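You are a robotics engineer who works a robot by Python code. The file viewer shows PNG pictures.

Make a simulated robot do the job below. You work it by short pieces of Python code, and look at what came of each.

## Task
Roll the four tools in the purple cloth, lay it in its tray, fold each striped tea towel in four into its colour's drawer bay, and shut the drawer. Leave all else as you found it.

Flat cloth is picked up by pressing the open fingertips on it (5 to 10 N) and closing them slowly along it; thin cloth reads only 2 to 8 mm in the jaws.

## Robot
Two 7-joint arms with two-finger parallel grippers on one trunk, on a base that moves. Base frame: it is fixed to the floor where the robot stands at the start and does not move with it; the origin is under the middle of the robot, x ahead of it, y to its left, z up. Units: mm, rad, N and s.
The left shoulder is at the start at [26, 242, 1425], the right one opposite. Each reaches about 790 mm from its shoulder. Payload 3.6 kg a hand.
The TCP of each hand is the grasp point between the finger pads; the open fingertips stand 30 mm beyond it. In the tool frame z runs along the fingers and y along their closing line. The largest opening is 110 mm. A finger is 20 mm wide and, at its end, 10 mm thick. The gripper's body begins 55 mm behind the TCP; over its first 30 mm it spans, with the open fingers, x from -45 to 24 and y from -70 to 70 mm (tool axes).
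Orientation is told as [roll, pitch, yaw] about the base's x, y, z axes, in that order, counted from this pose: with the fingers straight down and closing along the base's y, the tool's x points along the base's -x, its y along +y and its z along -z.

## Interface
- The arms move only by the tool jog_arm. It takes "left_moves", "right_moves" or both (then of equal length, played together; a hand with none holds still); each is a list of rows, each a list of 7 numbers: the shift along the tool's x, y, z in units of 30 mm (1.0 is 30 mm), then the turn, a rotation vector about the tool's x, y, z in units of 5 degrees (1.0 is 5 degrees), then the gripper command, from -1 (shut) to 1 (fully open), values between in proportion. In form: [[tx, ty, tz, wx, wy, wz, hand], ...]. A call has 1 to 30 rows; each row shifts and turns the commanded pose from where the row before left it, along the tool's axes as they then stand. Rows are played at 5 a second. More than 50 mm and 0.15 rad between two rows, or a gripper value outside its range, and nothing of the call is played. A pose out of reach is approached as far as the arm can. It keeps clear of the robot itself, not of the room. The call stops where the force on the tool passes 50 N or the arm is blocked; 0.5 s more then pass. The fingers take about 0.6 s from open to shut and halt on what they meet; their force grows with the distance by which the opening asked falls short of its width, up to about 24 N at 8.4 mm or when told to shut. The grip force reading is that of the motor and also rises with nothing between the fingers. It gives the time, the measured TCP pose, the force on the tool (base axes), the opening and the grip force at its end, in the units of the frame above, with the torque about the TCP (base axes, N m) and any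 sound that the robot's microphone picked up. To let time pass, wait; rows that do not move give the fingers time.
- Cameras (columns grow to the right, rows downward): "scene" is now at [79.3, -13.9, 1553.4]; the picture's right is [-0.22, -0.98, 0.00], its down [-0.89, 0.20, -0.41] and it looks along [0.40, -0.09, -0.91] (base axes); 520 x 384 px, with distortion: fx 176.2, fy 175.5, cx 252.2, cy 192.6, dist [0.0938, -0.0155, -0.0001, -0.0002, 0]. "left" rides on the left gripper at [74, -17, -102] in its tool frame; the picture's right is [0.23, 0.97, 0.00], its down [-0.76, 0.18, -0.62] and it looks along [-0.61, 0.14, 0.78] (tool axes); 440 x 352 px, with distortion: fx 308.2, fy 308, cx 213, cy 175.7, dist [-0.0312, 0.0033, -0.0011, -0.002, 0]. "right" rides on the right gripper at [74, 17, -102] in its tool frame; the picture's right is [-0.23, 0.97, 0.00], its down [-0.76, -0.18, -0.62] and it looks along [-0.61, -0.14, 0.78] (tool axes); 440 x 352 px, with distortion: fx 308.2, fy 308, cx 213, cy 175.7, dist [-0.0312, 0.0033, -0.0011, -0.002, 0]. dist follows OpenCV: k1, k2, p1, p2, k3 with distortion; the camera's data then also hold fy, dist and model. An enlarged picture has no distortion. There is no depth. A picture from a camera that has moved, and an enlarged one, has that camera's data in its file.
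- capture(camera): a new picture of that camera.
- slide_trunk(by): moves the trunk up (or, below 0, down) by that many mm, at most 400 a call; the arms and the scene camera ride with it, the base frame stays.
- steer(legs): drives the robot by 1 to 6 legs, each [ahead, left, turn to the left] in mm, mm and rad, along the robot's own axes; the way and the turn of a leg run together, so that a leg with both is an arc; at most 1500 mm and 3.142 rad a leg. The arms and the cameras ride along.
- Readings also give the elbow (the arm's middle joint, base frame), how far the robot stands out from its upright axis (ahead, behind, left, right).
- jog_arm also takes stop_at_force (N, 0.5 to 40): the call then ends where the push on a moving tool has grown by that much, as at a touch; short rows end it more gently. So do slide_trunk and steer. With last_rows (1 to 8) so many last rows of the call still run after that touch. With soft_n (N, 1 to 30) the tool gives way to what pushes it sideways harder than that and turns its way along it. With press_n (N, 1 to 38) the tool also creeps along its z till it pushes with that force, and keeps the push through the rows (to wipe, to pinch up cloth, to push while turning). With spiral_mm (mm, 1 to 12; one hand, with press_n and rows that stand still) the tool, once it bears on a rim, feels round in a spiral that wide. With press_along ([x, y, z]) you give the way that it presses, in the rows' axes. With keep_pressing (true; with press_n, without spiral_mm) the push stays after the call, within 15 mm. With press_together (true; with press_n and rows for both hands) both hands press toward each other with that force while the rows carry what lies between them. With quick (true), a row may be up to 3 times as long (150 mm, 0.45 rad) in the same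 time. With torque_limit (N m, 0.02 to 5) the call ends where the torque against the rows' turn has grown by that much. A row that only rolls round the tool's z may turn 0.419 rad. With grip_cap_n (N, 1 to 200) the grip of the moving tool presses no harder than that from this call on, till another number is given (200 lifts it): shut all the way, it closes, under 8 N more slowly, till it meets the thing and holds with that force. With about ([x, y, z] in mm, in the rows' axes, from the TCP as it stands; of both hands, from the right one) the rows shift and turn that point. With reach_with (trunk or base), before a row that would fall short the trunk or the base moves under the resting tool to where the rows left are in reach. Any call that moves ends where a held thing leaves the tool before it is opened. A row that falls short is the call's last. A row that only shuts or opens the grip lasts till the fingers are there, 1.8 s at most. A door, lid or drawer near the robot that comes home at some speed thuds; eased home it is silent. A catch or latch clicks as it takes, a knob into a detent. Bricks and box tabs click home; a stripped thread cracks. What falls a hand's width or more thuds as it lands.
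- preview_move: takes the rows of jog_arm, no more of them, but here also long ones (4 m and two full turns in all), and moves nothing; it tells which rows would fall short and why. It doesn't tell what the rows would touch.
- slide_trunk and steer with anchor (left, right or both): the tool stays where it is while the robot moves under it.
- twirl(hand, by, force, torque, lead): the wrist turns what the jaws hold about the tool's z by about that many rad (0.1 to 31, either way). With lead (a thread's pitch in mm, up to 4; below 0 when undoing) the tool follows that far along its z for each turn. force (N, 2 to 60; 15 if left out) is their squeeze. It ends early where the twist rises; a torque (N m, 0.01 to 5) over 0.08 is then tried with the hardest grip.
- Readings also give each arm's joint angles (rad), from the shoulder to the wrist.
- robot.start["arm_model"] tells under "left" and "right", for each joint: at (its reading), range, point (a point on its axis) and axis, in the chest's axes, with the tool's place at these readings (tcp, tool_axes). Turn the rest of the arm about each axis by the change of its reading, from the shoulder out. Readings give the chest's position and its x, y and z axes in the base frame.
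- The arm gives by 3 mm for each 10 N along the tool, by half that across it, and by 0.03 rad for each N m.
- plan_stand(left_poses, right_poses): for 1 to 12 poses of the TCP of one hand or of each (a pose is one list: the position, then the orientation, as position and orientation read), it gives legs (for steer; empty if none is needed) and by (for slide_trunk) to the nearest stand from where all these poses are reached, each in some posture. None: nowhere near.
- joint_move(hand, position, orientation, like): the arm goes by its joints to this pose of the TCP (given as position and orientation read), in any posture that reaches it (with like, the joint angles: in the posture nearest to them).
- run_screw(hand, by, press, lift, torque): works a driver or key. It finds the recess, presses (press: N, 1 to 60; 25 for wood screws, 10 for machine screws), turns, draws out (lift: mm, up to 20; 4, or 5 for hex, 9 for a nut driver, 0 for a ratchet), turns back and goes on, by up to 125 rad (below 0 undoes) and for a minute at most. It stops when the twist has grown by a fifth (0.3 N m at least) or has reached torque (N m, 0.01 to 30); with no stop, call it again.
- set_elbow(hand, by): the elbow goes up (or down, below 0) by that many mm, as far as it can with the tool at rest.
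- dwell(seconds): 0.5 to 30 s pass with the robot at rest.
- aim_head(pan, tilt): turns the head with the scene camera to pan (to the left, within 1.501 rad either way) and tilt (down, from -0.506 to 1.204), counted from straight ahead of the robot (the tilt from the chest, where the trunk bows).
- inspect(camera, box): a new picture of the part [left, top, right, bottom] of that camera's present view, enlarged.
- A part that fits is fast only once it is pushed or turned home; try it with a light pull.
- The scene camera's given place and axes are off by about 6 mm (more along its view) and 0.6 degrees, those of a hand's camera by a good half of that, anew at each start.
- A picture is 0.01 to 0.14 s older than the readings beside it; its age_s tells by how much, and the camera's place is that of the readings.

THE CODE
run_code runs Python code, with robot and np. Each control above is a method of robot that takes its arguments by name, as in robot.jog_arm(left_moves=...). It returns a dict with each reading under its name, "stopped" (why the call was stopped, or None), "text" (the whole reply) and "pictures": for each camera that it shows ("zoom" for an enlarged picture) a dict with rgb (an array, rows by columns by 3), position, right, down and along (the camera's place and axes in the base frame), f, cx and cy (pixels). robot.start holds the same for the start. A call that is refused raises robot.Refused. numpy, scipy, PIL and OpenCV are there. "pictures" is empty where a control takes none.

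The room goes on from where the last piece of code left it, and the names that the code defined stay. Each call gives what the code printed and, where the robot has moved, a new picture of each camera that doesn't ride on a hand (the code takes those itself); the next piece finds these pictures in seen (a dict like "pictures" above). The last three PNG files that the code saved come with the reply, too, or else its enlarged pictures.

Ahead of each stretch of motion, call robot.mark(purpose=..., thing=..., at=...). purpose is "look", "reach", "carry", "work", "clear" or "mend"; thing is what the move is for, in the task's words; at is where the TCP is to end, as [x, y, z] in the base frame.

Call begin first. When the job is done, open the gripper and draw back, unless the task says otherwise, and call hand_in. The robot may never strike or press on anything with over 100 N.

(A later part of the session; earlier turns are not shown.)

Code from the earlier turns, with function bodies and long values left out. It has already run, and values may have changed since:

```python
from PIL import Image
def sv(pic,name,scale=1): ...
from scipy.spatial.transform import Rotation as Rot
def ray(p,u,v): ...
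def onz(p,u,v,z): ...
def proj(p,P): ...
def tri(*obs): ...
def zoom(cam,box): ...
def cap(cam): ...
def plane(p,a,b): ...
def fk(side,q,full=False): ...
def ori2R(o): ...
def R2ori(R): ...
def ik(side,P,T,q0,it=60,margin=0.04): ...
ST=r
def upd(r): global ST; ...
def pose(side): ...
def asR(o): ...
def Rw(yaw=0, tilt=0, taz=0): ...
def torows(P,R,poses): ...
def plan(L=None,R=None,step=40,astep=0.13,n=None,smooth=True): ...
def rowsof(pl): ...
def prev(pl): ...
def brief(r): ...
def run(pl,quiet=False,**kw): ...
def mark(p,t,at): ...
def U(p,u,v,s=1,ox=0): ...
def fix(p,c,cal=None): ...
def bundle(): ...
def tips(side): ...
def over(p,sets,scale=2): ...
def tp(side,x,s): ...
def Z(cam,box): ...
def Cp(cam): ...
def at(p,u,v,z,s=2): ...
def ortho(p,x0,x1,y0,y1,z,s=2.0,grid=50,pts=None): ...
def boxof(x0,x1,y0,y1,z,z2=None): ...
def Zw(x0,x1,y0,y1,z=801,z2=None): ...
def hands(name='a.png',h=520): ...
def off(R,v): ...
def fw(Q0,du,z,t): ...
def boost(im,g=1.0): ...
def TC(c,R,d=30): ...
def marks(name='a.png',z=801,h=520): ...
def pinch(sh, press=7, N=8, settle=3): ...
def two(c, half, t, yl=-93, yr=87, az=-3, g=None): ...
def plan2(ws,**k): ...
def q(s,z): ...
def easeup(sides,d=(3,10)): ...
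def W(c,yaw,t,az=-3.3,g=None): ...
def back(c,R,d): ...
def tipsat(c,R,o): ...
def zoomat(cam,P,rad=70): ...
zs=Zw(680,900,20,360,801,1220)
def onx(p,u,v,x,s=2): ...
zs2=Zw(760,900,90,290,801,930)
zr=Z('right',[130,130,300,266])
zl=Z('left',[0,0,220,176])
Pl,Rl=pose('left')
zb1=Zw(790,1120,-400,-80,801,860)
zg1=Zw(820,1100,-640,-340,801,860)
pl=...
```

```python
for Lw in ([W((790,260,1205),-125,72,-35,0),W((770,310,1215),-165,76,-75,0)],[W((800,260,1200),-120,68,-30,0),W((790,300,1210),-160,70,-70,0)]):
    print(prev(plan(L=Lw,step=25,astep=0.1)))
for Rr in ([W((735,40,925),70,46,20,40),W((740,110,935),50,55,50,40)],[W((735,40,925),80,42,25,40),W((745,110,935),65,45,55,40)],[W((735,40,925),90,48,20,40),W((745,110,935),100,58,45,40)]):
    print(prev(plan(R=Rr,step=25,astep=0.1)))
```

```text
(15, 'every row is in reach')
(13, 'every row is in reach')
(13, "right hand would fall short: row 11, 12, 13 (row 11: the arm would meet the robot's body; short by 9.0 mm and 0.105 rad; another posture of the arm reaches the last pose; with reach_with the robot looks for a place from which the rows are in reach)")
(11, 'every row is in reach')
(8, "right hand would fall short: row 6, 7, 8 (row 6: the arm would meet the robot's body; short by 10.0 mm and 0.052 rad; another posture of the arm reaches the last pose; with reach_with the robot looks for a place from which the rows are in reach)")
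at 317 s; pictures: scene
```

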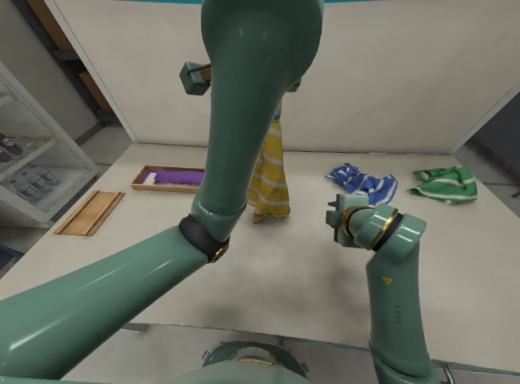

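```python
pl=plan(L=[W((803,225,1203),-122,69,-32,0),W((805,255,1215),-163,72,-73,0)],R=[W((730,20,925),80,42,25,40),W((745,60,935),62,46,52,40)],step=25,astep=0.1)
n_,tx=prev(pl);print(n_,tx)
if 'every' in tx:
    mark('work','yellow striped tea towel (turn its free corner to the other hand)',pl['left'][-1][0])
    r=run(pl)
    zs=Zw(720,900,60,360,801,1100); sv(zs,'a.png',2)
    l,rr=hands('b.png',704)
```

```text
14 every row is in reach
left [ 794.5  282.3 1224.4] [  72.    -0.2 -162.8] F [-0.8 -0.2  0.2] open 1.9 gf 24.1 elb [ 595.1  512.9 1037.7] q [1.03, 0.27, -0.13, 1.85, 1.96, -1.87, -1.31]
right [730.4  43.4 956.3] [-10.  -44.9  66.1] F [ 0.  -0.1  0.4] open 40.1 gf 0.1 elb [427.7   5.7 915.8] q [0.39, -0.18, 0.15, 2.1, 2.73, 2.41, 1.23]
t 320.3 stopped None ["left joints allow a turn about the tool's z of: [2.094, -5.411]", "right joints allow a turn about the tool's z of: [0.0, -4.363]"] chest [310.1, 201.7, 1206.2]
at 321 s; pictures: scene, a.png, b.png
```

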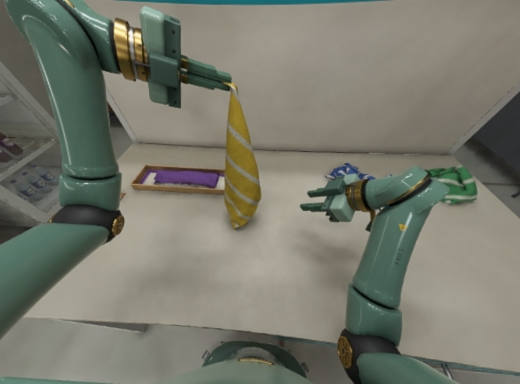

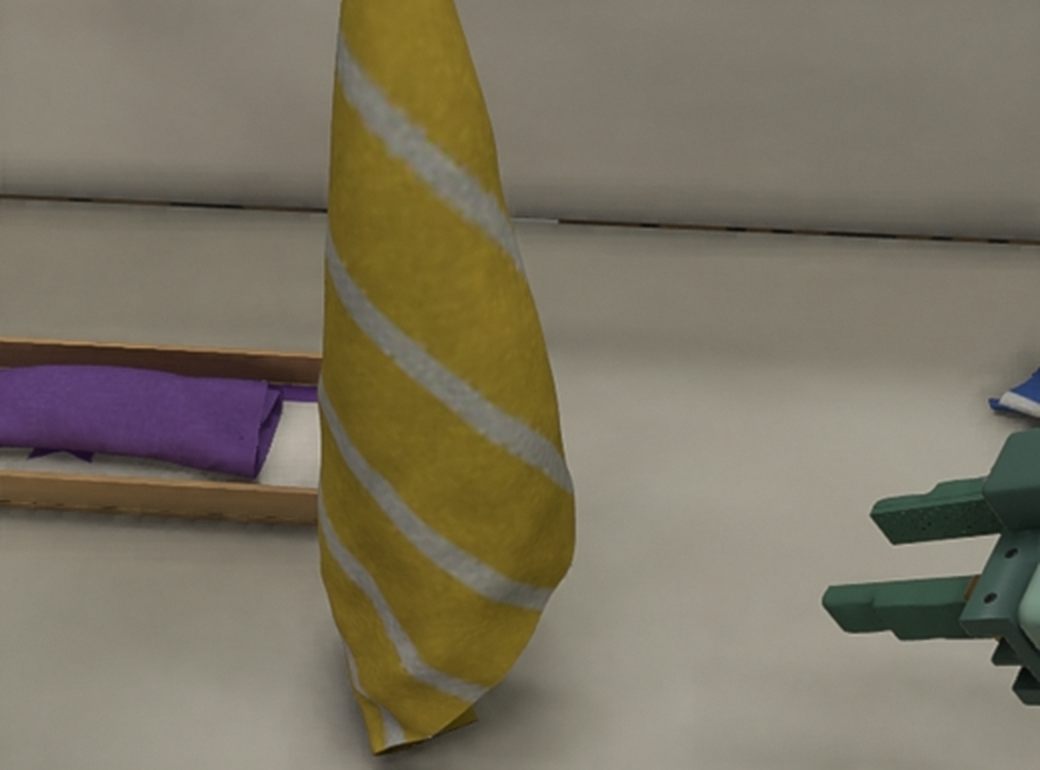

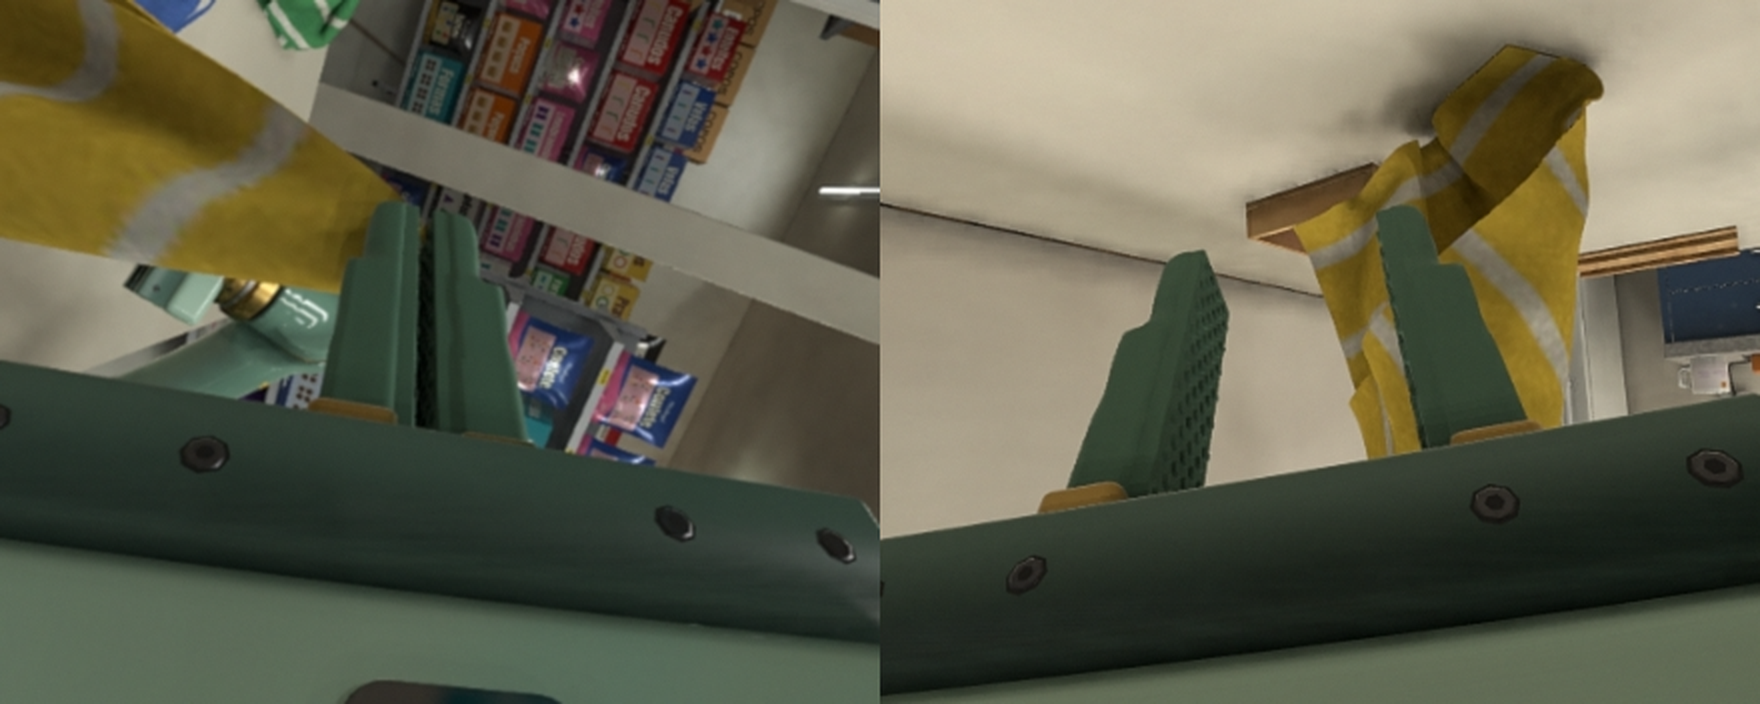

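```python
zr=Z('right',[150,10,430,234]); Image.fromarray(zr['rgb']).resize((1320,1056),Image.LANCZOS).rotate(180).save('a.png')
zr2=Z('right',[200,140,320,236]); Image.fromarray(zr2['rgb']).resize((880,704),Image.LANCZOS).rotate(180).save('b.png')
print(zr['position'],zr['rgb'].shape)
def U3(p,u,v,s): 
    H,Wd=p['rgb'].shape[:2]; return U(p,Wd*s-1-u,H*s-1-v,s)
for u,v in [(1296,222),(1350,402),(1368,375),(1508,45),(1420,142)]:
    o,d=ray(*U(rr,u,v,2,880));print((u,v),[np.round(o+d*(y_-o[1])/d[1]) for y_ in (200,230,260,290)])
```

```text
[649.9 -49.3 968.7] (351, 440, 3)
(1296, 222) [array([860., 200., 866.]), array([885., 230., 853.]), array([911., 260., 841.]), array([936., 290., 829.])]
(1350, 402) [array([830., 200., 965.]), array([852., 230., 964.]), array([873., 260., 964.]), array([895., 290., 963.])]
(1368, 375) [array([818., 200., 952.]), array([839., 230., 950.]), array([859., 260., 948.]), array([879., 290., 946.])]
(1508, 45) [array([737., 200., 816.]), array([747., 230., 798.]), array([758., 260., 780.]), array([768., 290., 761.])]
(1420, 142) [array([782., 200., 845.]), array([798., 230., 831.]), array([814., 260., 816.]), array([830., 290., 801.])]
at 326 s; pictures: a.png, b.png
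```

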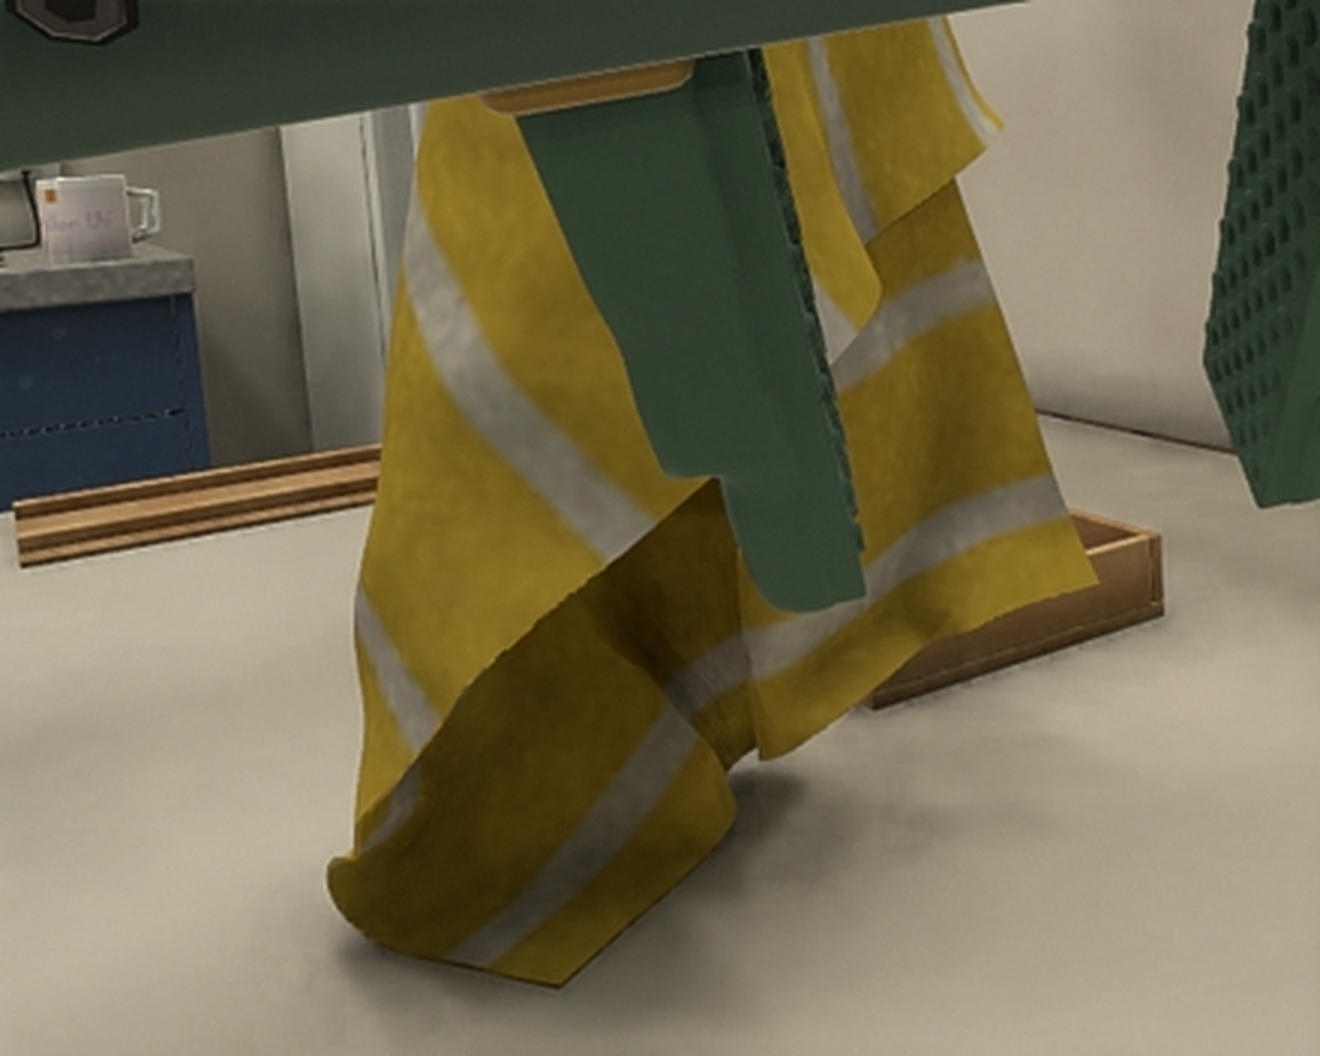

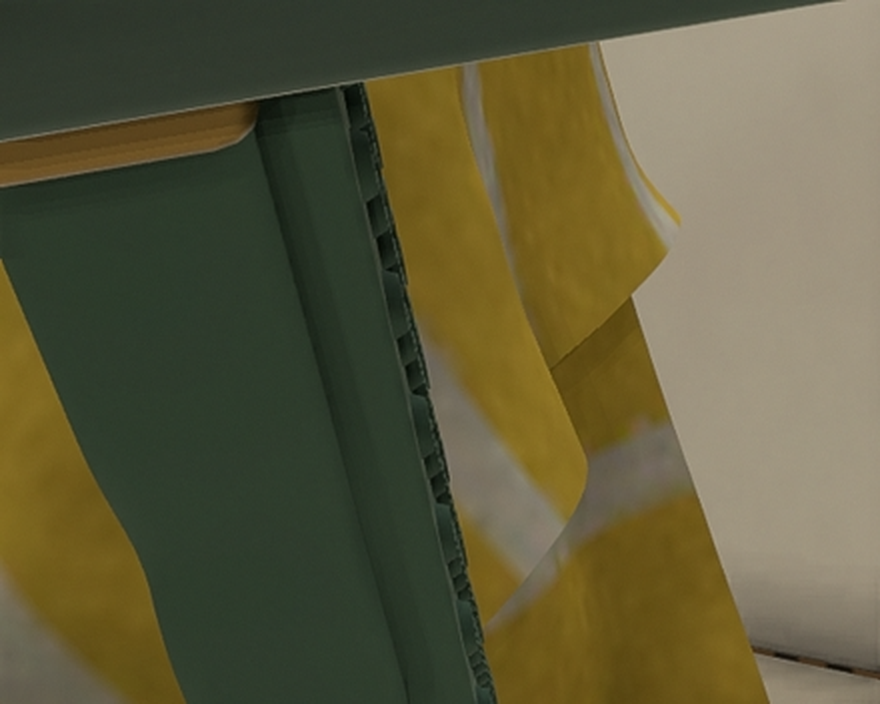

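```python
def WR(c,az,t,roll,g=None,base=-90):
    R=Rw(az+base,t,az)@Rot.from_euler('z',roll,degrees=True).as_matrix();return (TC(c,R),R,g)
pl=plan(L=[WR((790,262,1235),-58,76,70,0),WR((770,265,1255),-38,76,150,0)],R=[W((735,35,925),66,44,48,40),W((725,20,915),70,42,45,40)],step=25,astep=0.14)
print(prev(pl))
print(prev(plan(L=[WR((790,262,1235),-58,76,70,0),WR((770,265,1255),-38,76,150,0),WR((760,390,1100),-3,50,160,0),WR((560,390,950),-3,15,160,0),WR((680,390,812),-3,0,160,0)],step=50,astep=0.14)))
```

```text
(19, 'every row is in reach')
(34, 'left hand would fall short: row 23, 24, 25, 26, 27 (row 23: joint 4 at its end (1 is at the shoulder); short by 12.0 mm and 0.035 rad; another posture of the arm reaches the last pose; with reach_with the robot looks for a place from which the rows are in reach)')
at 326 s; pictures: scene
```

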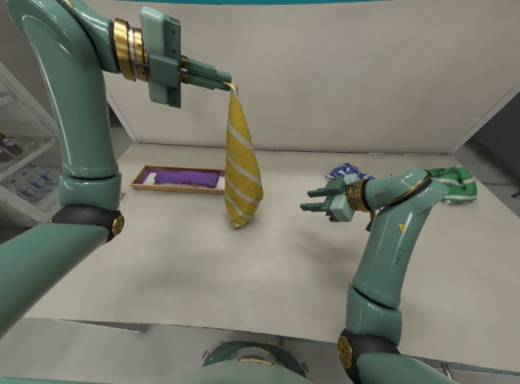

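```python
pl=plan(L=[WR((790,262,1235),-58,76,70,0),WR((775,262,1255),-38,76,150,0)],step=25,astep=0.14)
mark('work','yellow striped tea towel (turn its free corner to the other hand)',pl['left'][-1][0])
r=run(pl)
zs=Zw(700,880,60,360,801,1100); sv(zs,'a.png',2)
zr=Z('right',[130,10,410,234]); Image.fromarray(zr['rgb']).resize((880,702),Image.LANCZOS).rotate(180).save('b.png')
```

```text
left [ 752.   279.8 1261.7] [-73.9  28.7  59.8] F [-1.  -1.8 -0.1] open 1.8 gf 24.1 elb [ 588.   621.3 1128.1] q [1.32, 0.72, -0.69, 2.33, 1.25, -1.49, -3.01]
right [730.2  43.2 956.4] [-10.1 -44.9  66.1] F [ 0.3 -0.4 -0.4] open 40.1 gf 0.0 elb [425.5   6.3 912.9] q [0.39, -0.18, 0.15, 2.1, 2.73, 2.42, 1.23]
t 330.1 stopped None ["left joints allow a turn about the tool's z of: [0.0, -6.283]"] chest [310.0, 201.5, 1206.0]
at 331 s; pictures: scene, a.png, b.png
```

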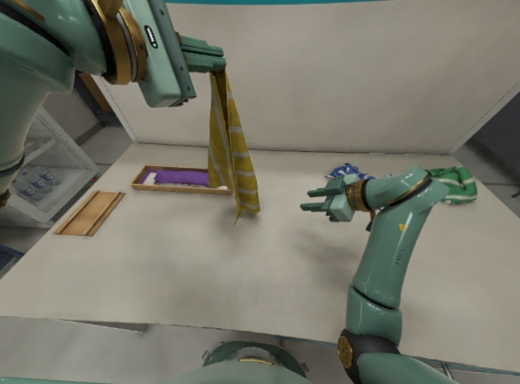

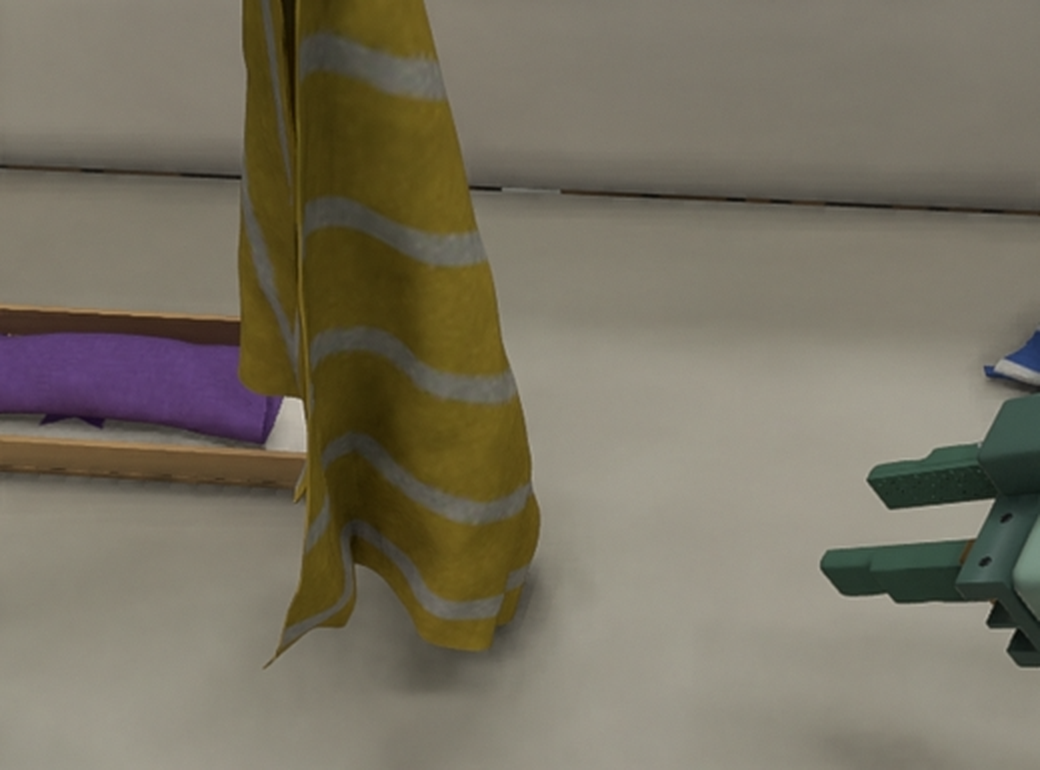

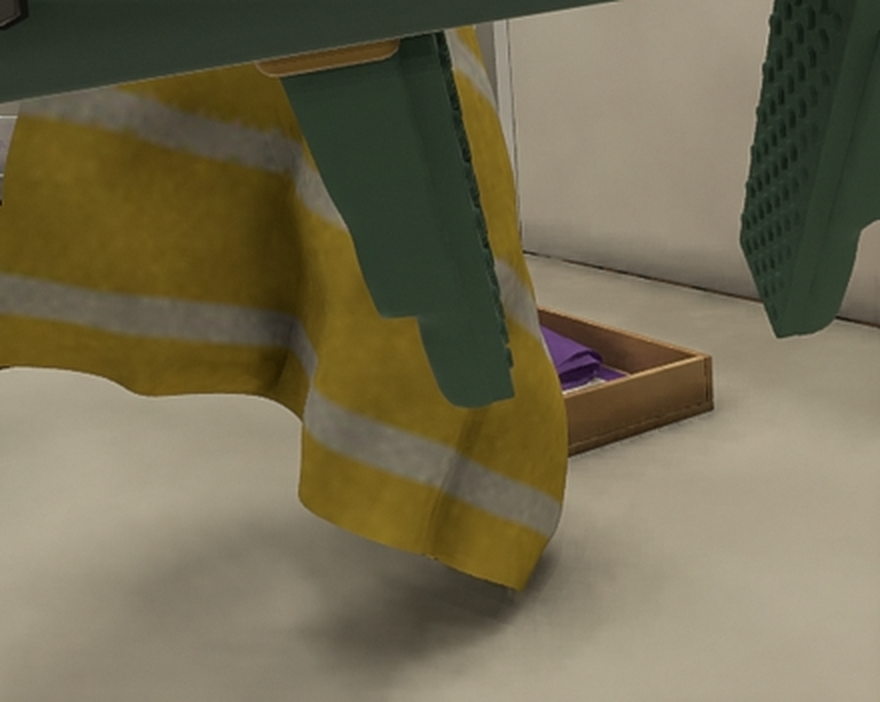

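```python
rr=Cp('right'); Image.fromarray(rr['rgb']).resize((1320,1056),Image.LANCZOS).save('a.png')
o,d=ray(*U(zs,265,668,2));Pl,Rl=pose('left');tip=Pl+Rl[:,2]*30
for z_ in (850,870,890,910):
    Q=o+d*(z_-o[2])/d[2];print(np.round(Q),round(np.linalg.norm(Q-tip)),proj(rr,[Q])*3)
```

```text
[718. 332. 850.] 414 [[1129.9  280.2]]
[706. 326. 870.] 396 [[1168.   320.8]]
[694. 321. 890.] 378 [[1209.3  364.8]]
[682. 315. 910.] 361 [[1253.9  412.7]]
at 335 s; pictures: a.png
```

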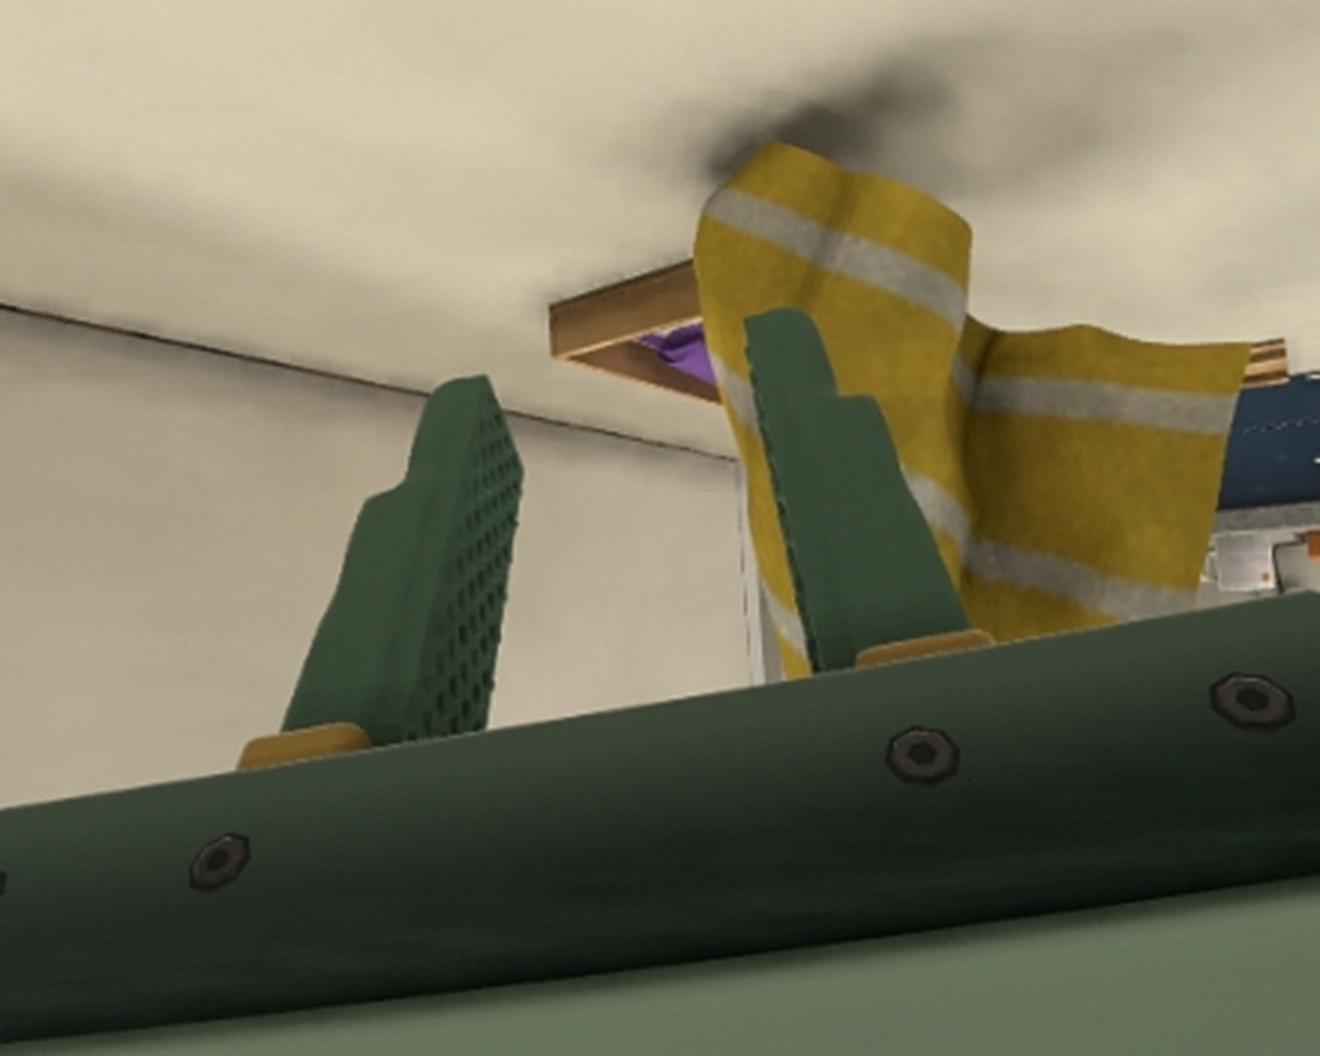

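```python
zs=Zw(660,860,120,400,801,1000); sv(zs,'a.png',2)
rr=Cp('right'); Image.fromarray(rr['rgb']).resize((880,704),Image.LANCZOS).save('b.png')
```

```text
at 336 s; pictures: a.png, b.png
```

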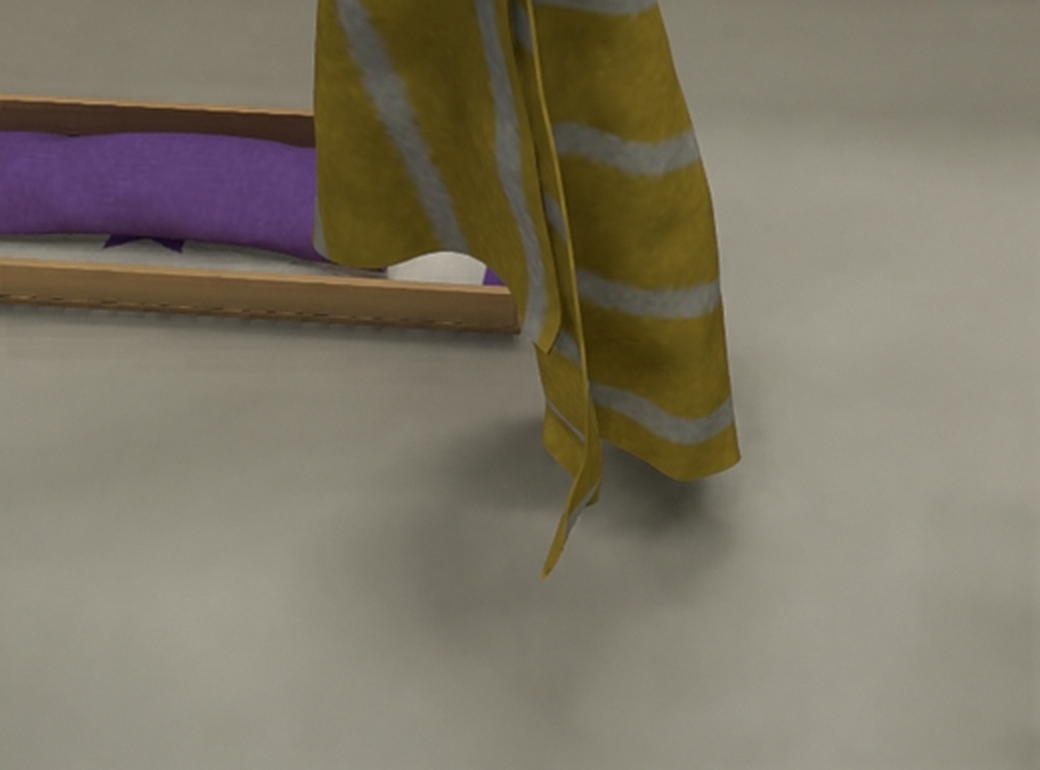

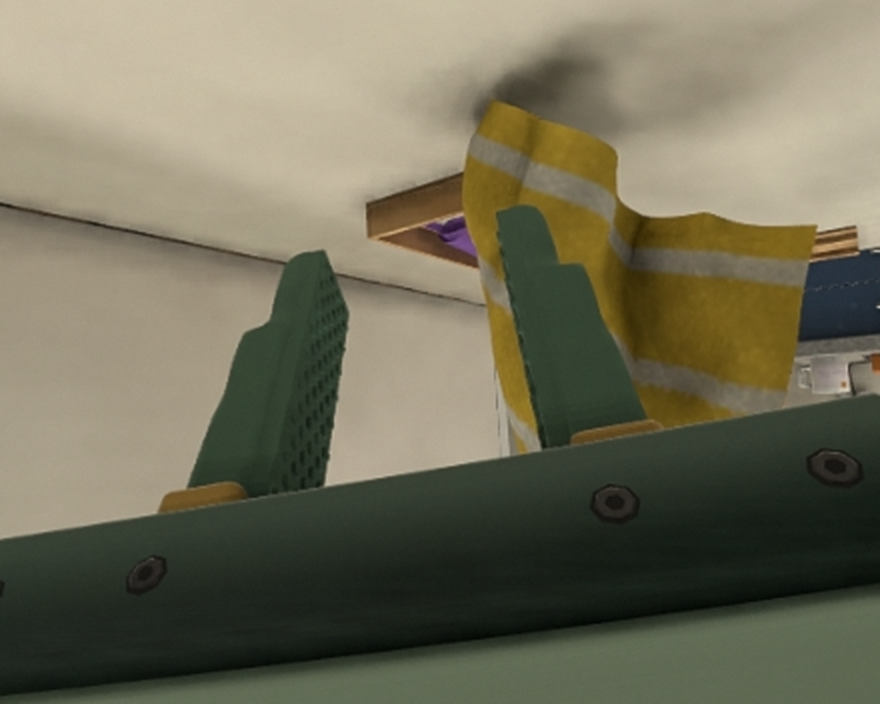

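```python
Q,e=tri(U(zs,545,578,2),U(rr,817,225,2));print(Q,e,np.linalg.norm(Q-tip),Q-tip)
print(tri(U(zs,598,500,2),U(rr,706,212,2)),tri(U(zs,738,460,2),U(rr,493,101,2)))
Lw=[WR((830,200,1248),-34,75,146,0),WR((880,140,1232),-28,73,140,0)]
cR=np.array([735,115,905.])
pl=plan(L=Lw,R=[W((735,80,925),45,46,36,42),W(cR,18,48,18,44)],step=22)
print(prev(pl))
print(prev(plan(R=[W((735,80,925),45,46,36,42),W(cR,18,48,18,44),W((810,140,860),18,48,18,44)],step=22)))
```

```text
[682.2 262.5 895. ] [0.0, 0.0] 371.1815330925188 [ -92.7    0.7 -359.4]
(array([723.7, 248. , 882.1]), [0.4, 0.4]) (array([797. , 194.9, 816.2]), [6.7, 6.7])
(8, "right hand would fall short: row 2, 3, 5, 6, 7, 8 (row 2: the arm would meet the robot's body; short by 6.0 mm and 0.052 rad; another posture of the arm reaches the last pose; with reach_with the robot looks for a place from which the rows are in reach)")
(12, "right hand would fall short: row 1, 2, 3, 4, 5, 6, 7, 10, 11, 12 (row 1: the arm would meet the robot's body; short by 9.0 mm and 0.105 rad; another posture of the arm reaches the last pose; with reach_with the robot looks for a place from which the rows are in reach)")
at 336 s; pictures: scene
```

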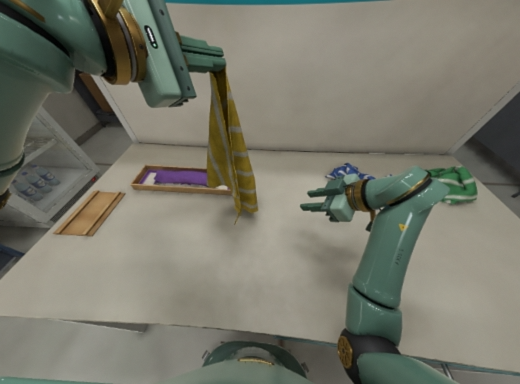

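```python
for t_ in (62,70):
  for az_ in (20,32):
    print(t_,az_,prev(plan(R=[W((742,80,925),50,58,44,42),W((745,110,905),az_,t_,az_,44),W((810,135,880),az_,t_,az_,44)],step=22)))
```

```text
62 20 (11, "right hand would fall short: row 1, 2, 3, 4, 5, 6, 7, 10, 11 (row 1: the arm would meet the robot's body; short by 8.0 mm and 0.087 rad; another posture of the arm reaches the last pose; with reach_with the robot looks for a place from which the rows are in reach)")
62 32 (10, "right hand would fall short: row 1, 2, 3, 4, 5, 6, 9, 10 (row 1: the arm would meet the robot's body; short by 8.0 mm and 0.087 rad; another posture of the arm reaches the last pose; with reach_with the robot looks for a place from which the rows are in reach)")
70 20 (11, "right hand would fall short: row 1, 2, 3, 4, 5, 6, 7, 9, 10, 11 (row 1: the arm would meet the robot's body; short by 8.0 mm and 0.087 rad; another posture of the arm reaches the last pose; with reach_with the robot looks for a place from which the rows are in reach)")
70 32 (10, "right hand would fall short: row 1, 2, 3, 4, 5, 6, 9, 10 (row 1: the arm would meet the robot's body; short by 8.0 mm and 0.087 rad; another posture of the arm reaches the last pose; with reach_with the robot looks for a place from which the rows are in reach)")
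at 336 s; pictures: scene
```

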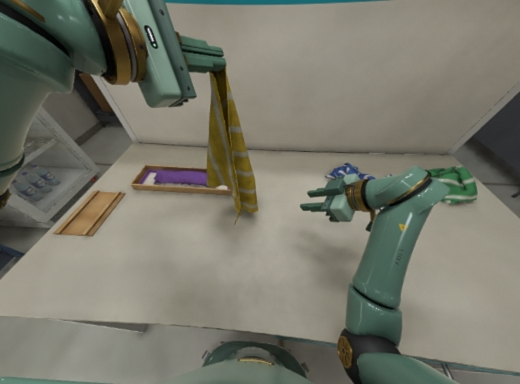

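```python
def sh(pl):
    n_,tx=prev(pl);return n_,tx.replace('; another posture of the arm reaches the last pose','; other posture ok').replace('; with reach_with the robot looks for a place from which the rows are in reach','').replace(' (1 is at the shoulder)','')
for y_ in (40,90):
  for t_,az_ in ((65,20),(75,20),(70,35)):
    print(y_,t_,az_,sh(plan(R=[W((750,50,915),58,62,48,42),W((750,y_-20,895),az_,t_,az_,44),W((810,y_,880),az_,t_,az_,44)],step=22)))
for y_,az_ in ((60,-45),(100,-35),(100,-25)):
    print('L',y_,az_,sh(plan(L=[WR((830,180,1248),-38,75,146,0),WR((885,y_,1232),az_,73,135,0)],step=22)))
```

```text
40 65 20 (11, "right hand would fall short: row 1, 2, 3, 4, 5, 6, 7, 8, 11 (row 1: the arm would meet the robot's body; short by 10.0 mm and 0.105 rad; other posture ok)")
40 75 20 (11, "right hand would fall short: row 1, 2, 3, 4, 5, 6, 7, 8, 10, 11 (row 1: the arm would meet the robot's body; short by 10.0 mm and 0.105 rad; other posture ok)")
40 70 35 (9, "right hand would fall short: row 1, 2, 3, 4, 5, 6, 9 (row 1: the arm would meet the robot's body; short by 10.0 mm and 0.105 rad; other posture ok)")
90 65 20 (11, "right hand would fall short: row 1, 2, 3, 4, 5, 6, 7, 8, 10, 11 (row 1: the arm would meet the robot's body; short by 10.0 mm and 0.105 rad; other posture ok)")
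90 75 20 (11, "right hand would fall short: row 1, 2, 3, 4, 5, 6, 7, 8, 10, 11 (row 1: the arm would meet the robot's body; short by 10.0 mm and 0.105 rad; other posture ok)")
90 70 35 (9, "right hand would fall short: row 1, 2, 3, 4, 5, 6, 9 (row 1: the arm would meet the robot's body; short by 10.0 mm and 0.105 rad; other posture ok)")
L 60 -45 (11, 'every row is in reach')
L 100 -35 (10, 'every row is in reach')
L 100 -25 (10, 'every row is in reach')
at 336 s; pictures: scene
```

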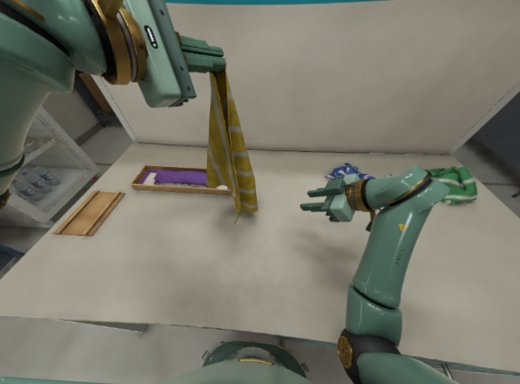

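```python
pl=plan(L=[WR((840,190,1246),-35,75,145,0),WR((893,112,1232),-30,73,138,0),WR((898,105,1226),-30,73,138,0)],step=[20,20,3])
print(sh(pl))
mark('carry','yellow striped tea towel (free corner to the other hand)',pl['left'][-1][0])
r=run(pl)
r=upd(robot.dwell(seconds=1.5))
zs=Zw(760,920,0,220,801,1000); sv(zs,'a.png',2)
rr=Cp('right'); Image.fromarray(rr['rgb']).resize((880,704),Image.LANCZOS).save('b.png')
```

```text
(14, 'every row is in reach')
left [ 874.5  120.5 1235.3] [-68.   39.6  74.5] F [-0.2 -0.3 -0.5] open 1.8 gf 24.7 elb [ 649.3  459.1 1154.7] q [1.49, 0.18, -1.03, 1.65, 0.84, -1.39, -2.76]
right [730.2  43.2 956.4] [-10.2 -45.   66.3] F [ 0.5  0.1 -0.8] open 40.1 gf 0.1 elb [426.    9.4 916.9] q [0.39, -0.18, 0.15, 2.1, 2.73, 2.41, 1.22]
t 339.0 stopped None ["left joints allow a turn about the tool's z of: [1.745, -6.283]"] chest [309.3, 202.0, 1206.8]
at 342 s; pictures: scene, a.png, b.png
```

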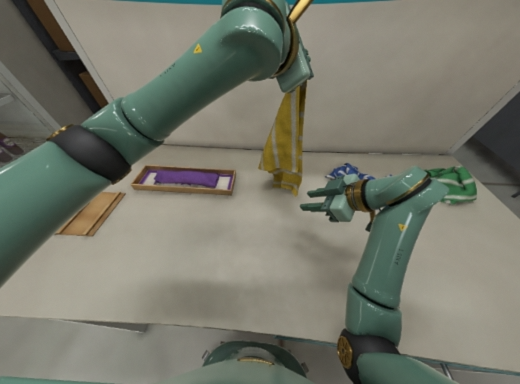

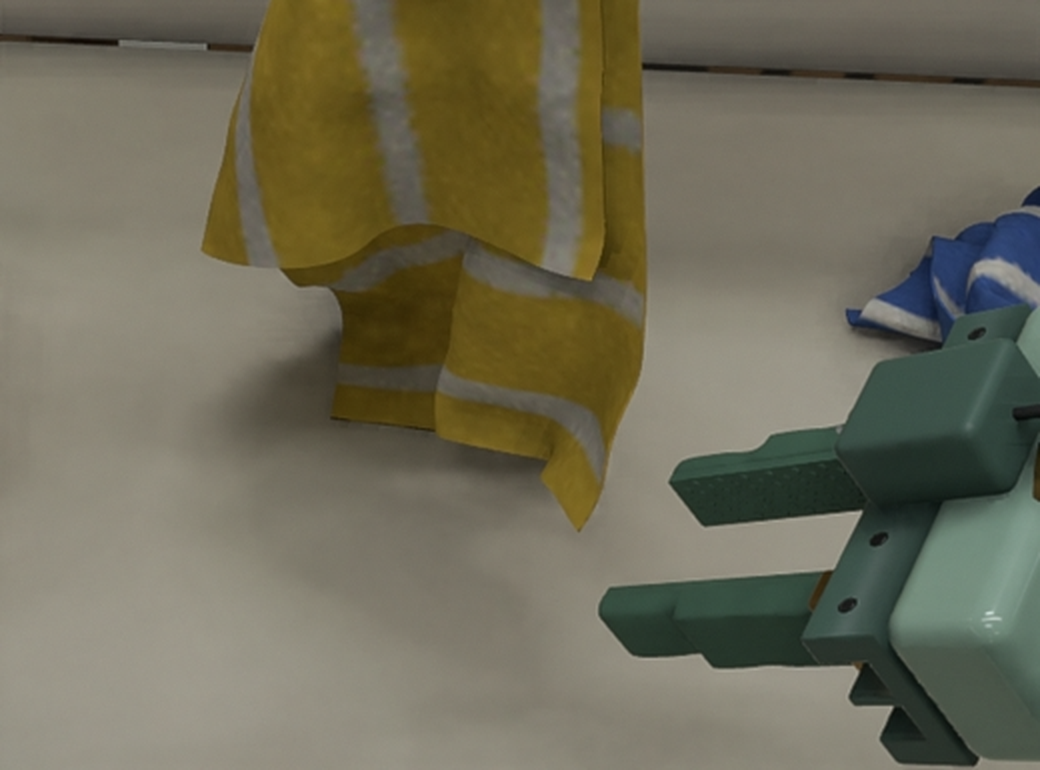

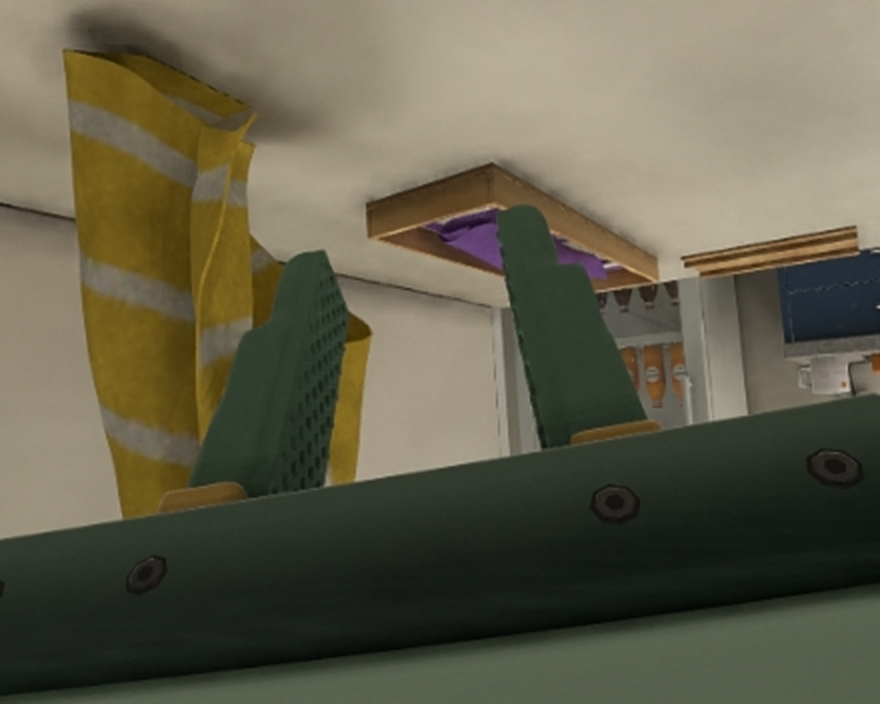

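```python
zs=Zw(760,920,0,220,801,1000); zr=Z('right',[70,20,190,116])
sv(zs,'a.png',2);sv(zr,'b.png',2)
Q,e=tri(U(zs,581,530,2),U(rr,256,113,2));print(Q,e)
print(tri(U(zs,604,465,2),U(rr,226,180,2)),tri(U(zs,641,310,2),U(rr,202,350,2)),tri(U(zs,540,478,2),U(rr,243,130,2)))
Pl,Rl=pose('left');tip=Pl+Rl[:,2]*30;print(np.linalg.norm(Q-tip))
```

```text
[807.1  62.3 871. ] [1.4, 1.4]
(array([817.3,  57.3, 892. ]), [0.7, 0.7]) (array([832.5,  55.6, 946.6]), [1.5, 1.5]) (array([832.4,  73. , 865.7]), [0.4, 0.4])
370.3609356477996
at 344 s; pictures: a.png, b.png
```

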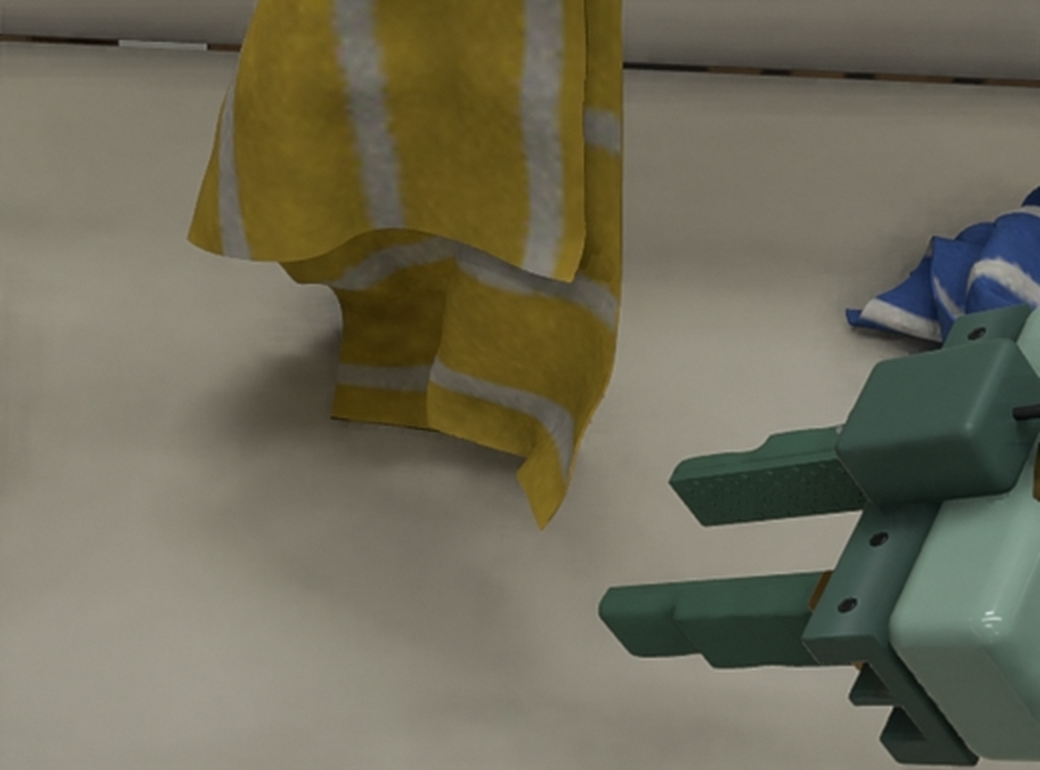

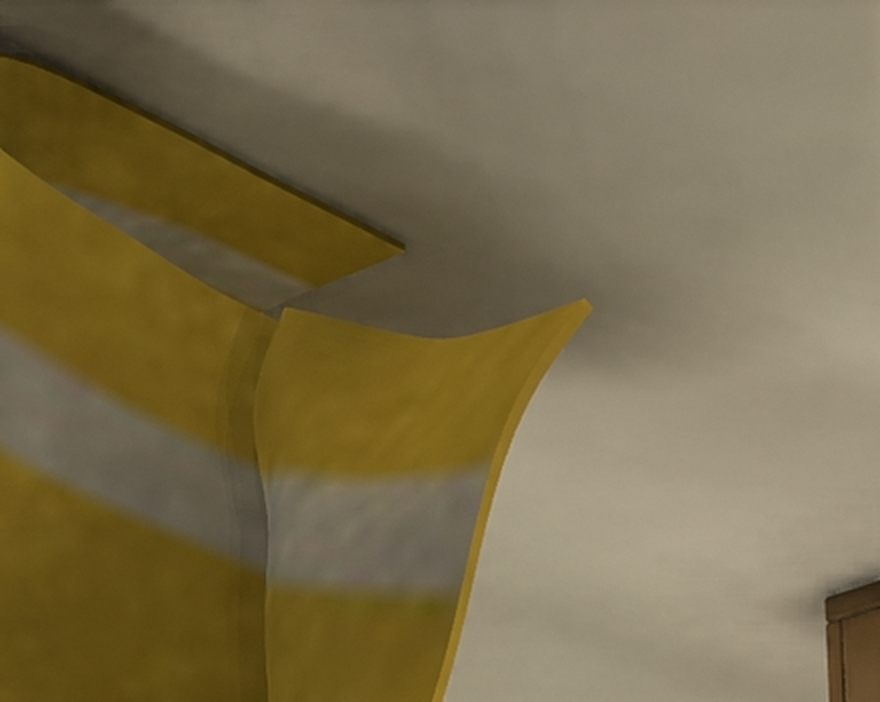

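```python
for yw,t_ in ((28,45),(28,55),(35,50)):
    Rq=Rw(yw,t_,yw);cq=np.array([822,73,880.])
    print(yw,t_,sh(plan(R=[W((770,48,915),45,46,40,46),(TC(back(cq,Rq,40),Rq),Rq,50),(TC(cq,Rq),Rq,50)],step=22)))
```

```text
28 45 (8, "right hand would fall short: row 4, 5, 6, 7, 8 (row 4: the arm would meet the robot's body; short by 10.0 mm and 0.087 rad; other posture ok)")
28 55 (8, "right hand would fall short: row 4, 5, 6, 7, 8 (row 4: the arm would meet the robot's body; short by 9.0 mm and 0.105 rad; other posture ok)")
35 50 (7, "right hand would fall short: row 4, 5, 6, 7 (row 4: the arm would meet the robot's body; short by 13.0 mm and 0.087 rad; other posture ok)")
at 344 s; pictures: scene
```

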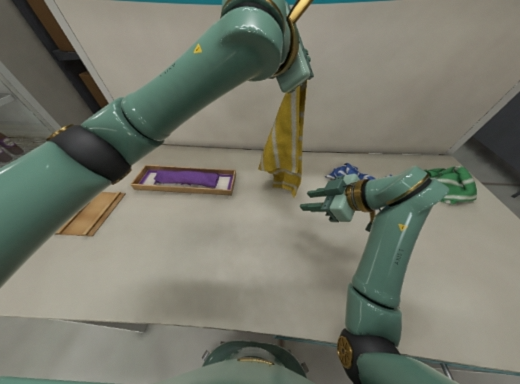

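```python
def chest(): return np.array(ST['chest position']),np.array(ST['chest axes'])
def ikb(side,P,R,q0):
    c,A=chest();q,e1,e2=ik(side,A@(np.array(P)-c),A@R,q0);p,t,pts,ax=fk(side,q,True)
    return q,round(e1,1),round(e2,3),np.round(A.T@pts[3]+c)
Rq=Rw(28,50,28);cq=np.array([822,73,880.]);Pq=TC(back(cq,Rq,50),Rq)
qn=np.array(ST['right_joint angles']);print(qn,ikb('right',*pose('right'),qn))
for d2,d3 in ((0,0),(0.2,-0.2),(0.4,-0.4),(0.6,-0.6),(0.8,-0.8)):
    q0=qn+[0,d2,d3,0,0,0,0];q,e1,e2,el=ikb('right',Pq,Rq,q0);print(np.round(q,2),e1,e2,el,ikb('right',TC(cq,Rq),Rq,q)[3])
```

```text
[ 0.4 -0.2  0.1  2.1  2.7  2.4  1.2] (array([ 0.4, -0.2,  0.2,  2.1,  2.7,  2.4,  1.2]), np.float64(0.0), np.float64(0.0), array([427.,   7., 914.]))
[ 0.3 -0.4  0.1  2.1  2.8  1.8  1.9] 0.0 0.0 [398.  63. 919.] [410.  62. 923.]
[ 0.3 -0.4  0.1  2.1  2.8  1.8  1.9] 0.2 0.001 [398.  61. 919.] [410.  62. 923.]
[ 0.3 -0.4  0.1  2.1  2.8  1.8  1.9] 0.0 0.0 [398.  63. 919.] [410.  62. 923.]
[ 0.3 -0.4  0.1  2.1  2.8  1.8  1.9] 0.0 0.0 [398.  63. 919.] [410.  62. 923.]
[ 0.3 -0.3  0.1  2.1  2.8  1.8  1.9] 0.0 0.0 [397.  56. 917.] [410.  62. 923.]
at 344 s; pictures: none, as the robot has not moved
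```

```python
for yw,t_,az_ in ((48,45,48),(55,46,52),(50,40,40),(58,45,45)):
    Rq=Rw(yw,t_,az_);cq=np.array([820,75,879.])
    print(yw,t_,az_,sh(plan(R=[(TC(back(cq,Rq,50),Rq),Rq,50),(TC(cq,Rq),Rq,50)],step=22)),np.round(back(cq,Rq,50)),np.round(Rq[:,1],2))
```

```text
48 45 48 (6, "right hand would fall short: row 6 (row 6: the arm would meet the robot's body; short by 14.0 mm and 0.0 rad; other posture ok)") [796.  49. 914.] [-0.7  0.7 -0. ]
55 46 52 (6, "right hand would fall short: row 6 (row 6: the arm would meet the robot's body; short by 14.0 mm and 0.0 rad; other posture ok)") [798.  47. 914.] [-0.8  0.6 -0. ]
50 40 40 (6, 'every row is in reach') [795.  54. 917.] [-0.7  0.7 -0.1]
58 45 45 (6, "right hand would fall short: row 5, 6 (row 5: the arm would meet the robot's body; short by 3.0 mm and 0.0 rad; other posture ok)") [795.  50. 914.] [-0.8  0.6 -0.2]
at 344 s; pictures: scene
```

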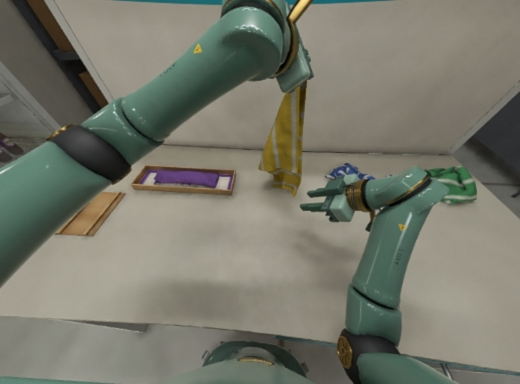

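```python
Rq=Rw(50,40,40);cq=np.array([819,73,877.])
pl=plan(R=[(TC(back(cq,Rq,45),Rq),Rq,48),(TC(cq,Rq),Rq,46)],step=[22,15])
mark('reach','yellow striped tea towel (second corner)',TC(cq,Rq))
r=run(pl)
zs=Zw(760,900,0,160,840,960); sv(zs,'a.png',2)
zr=Z('right',[130,60,330,220]); sv(zr,'b.png',2)
```

```text
left [ 875.8  118.8 1235.4] [-68.   39.6  74.4] F [-0.5 -0.3  0.3] open 1.8 gf 23.6 elb [ 652.6  457.6 1154.3] q [1.5, 0.17, -1.03, 1.65, 0.84, -1.39, -2.76]
right [803.8  61.9 899.7] [ -8.  -39.8  52.5] F [-0.1 -0.4 -0.1] open 46.4 gf 0.0 elb [446.2  17.5 922.3] q [0.47, -0.21, 0.06, 1.78, 2.78, 1.93, 1.64]
t 346.1 stopped None ["right joints allow a turn about the tool's z of: [0.0, -4.712]"] chest [309.7, 201.9, 1206.4]
at 347 s; pictures: scene, a.png, b.png
```

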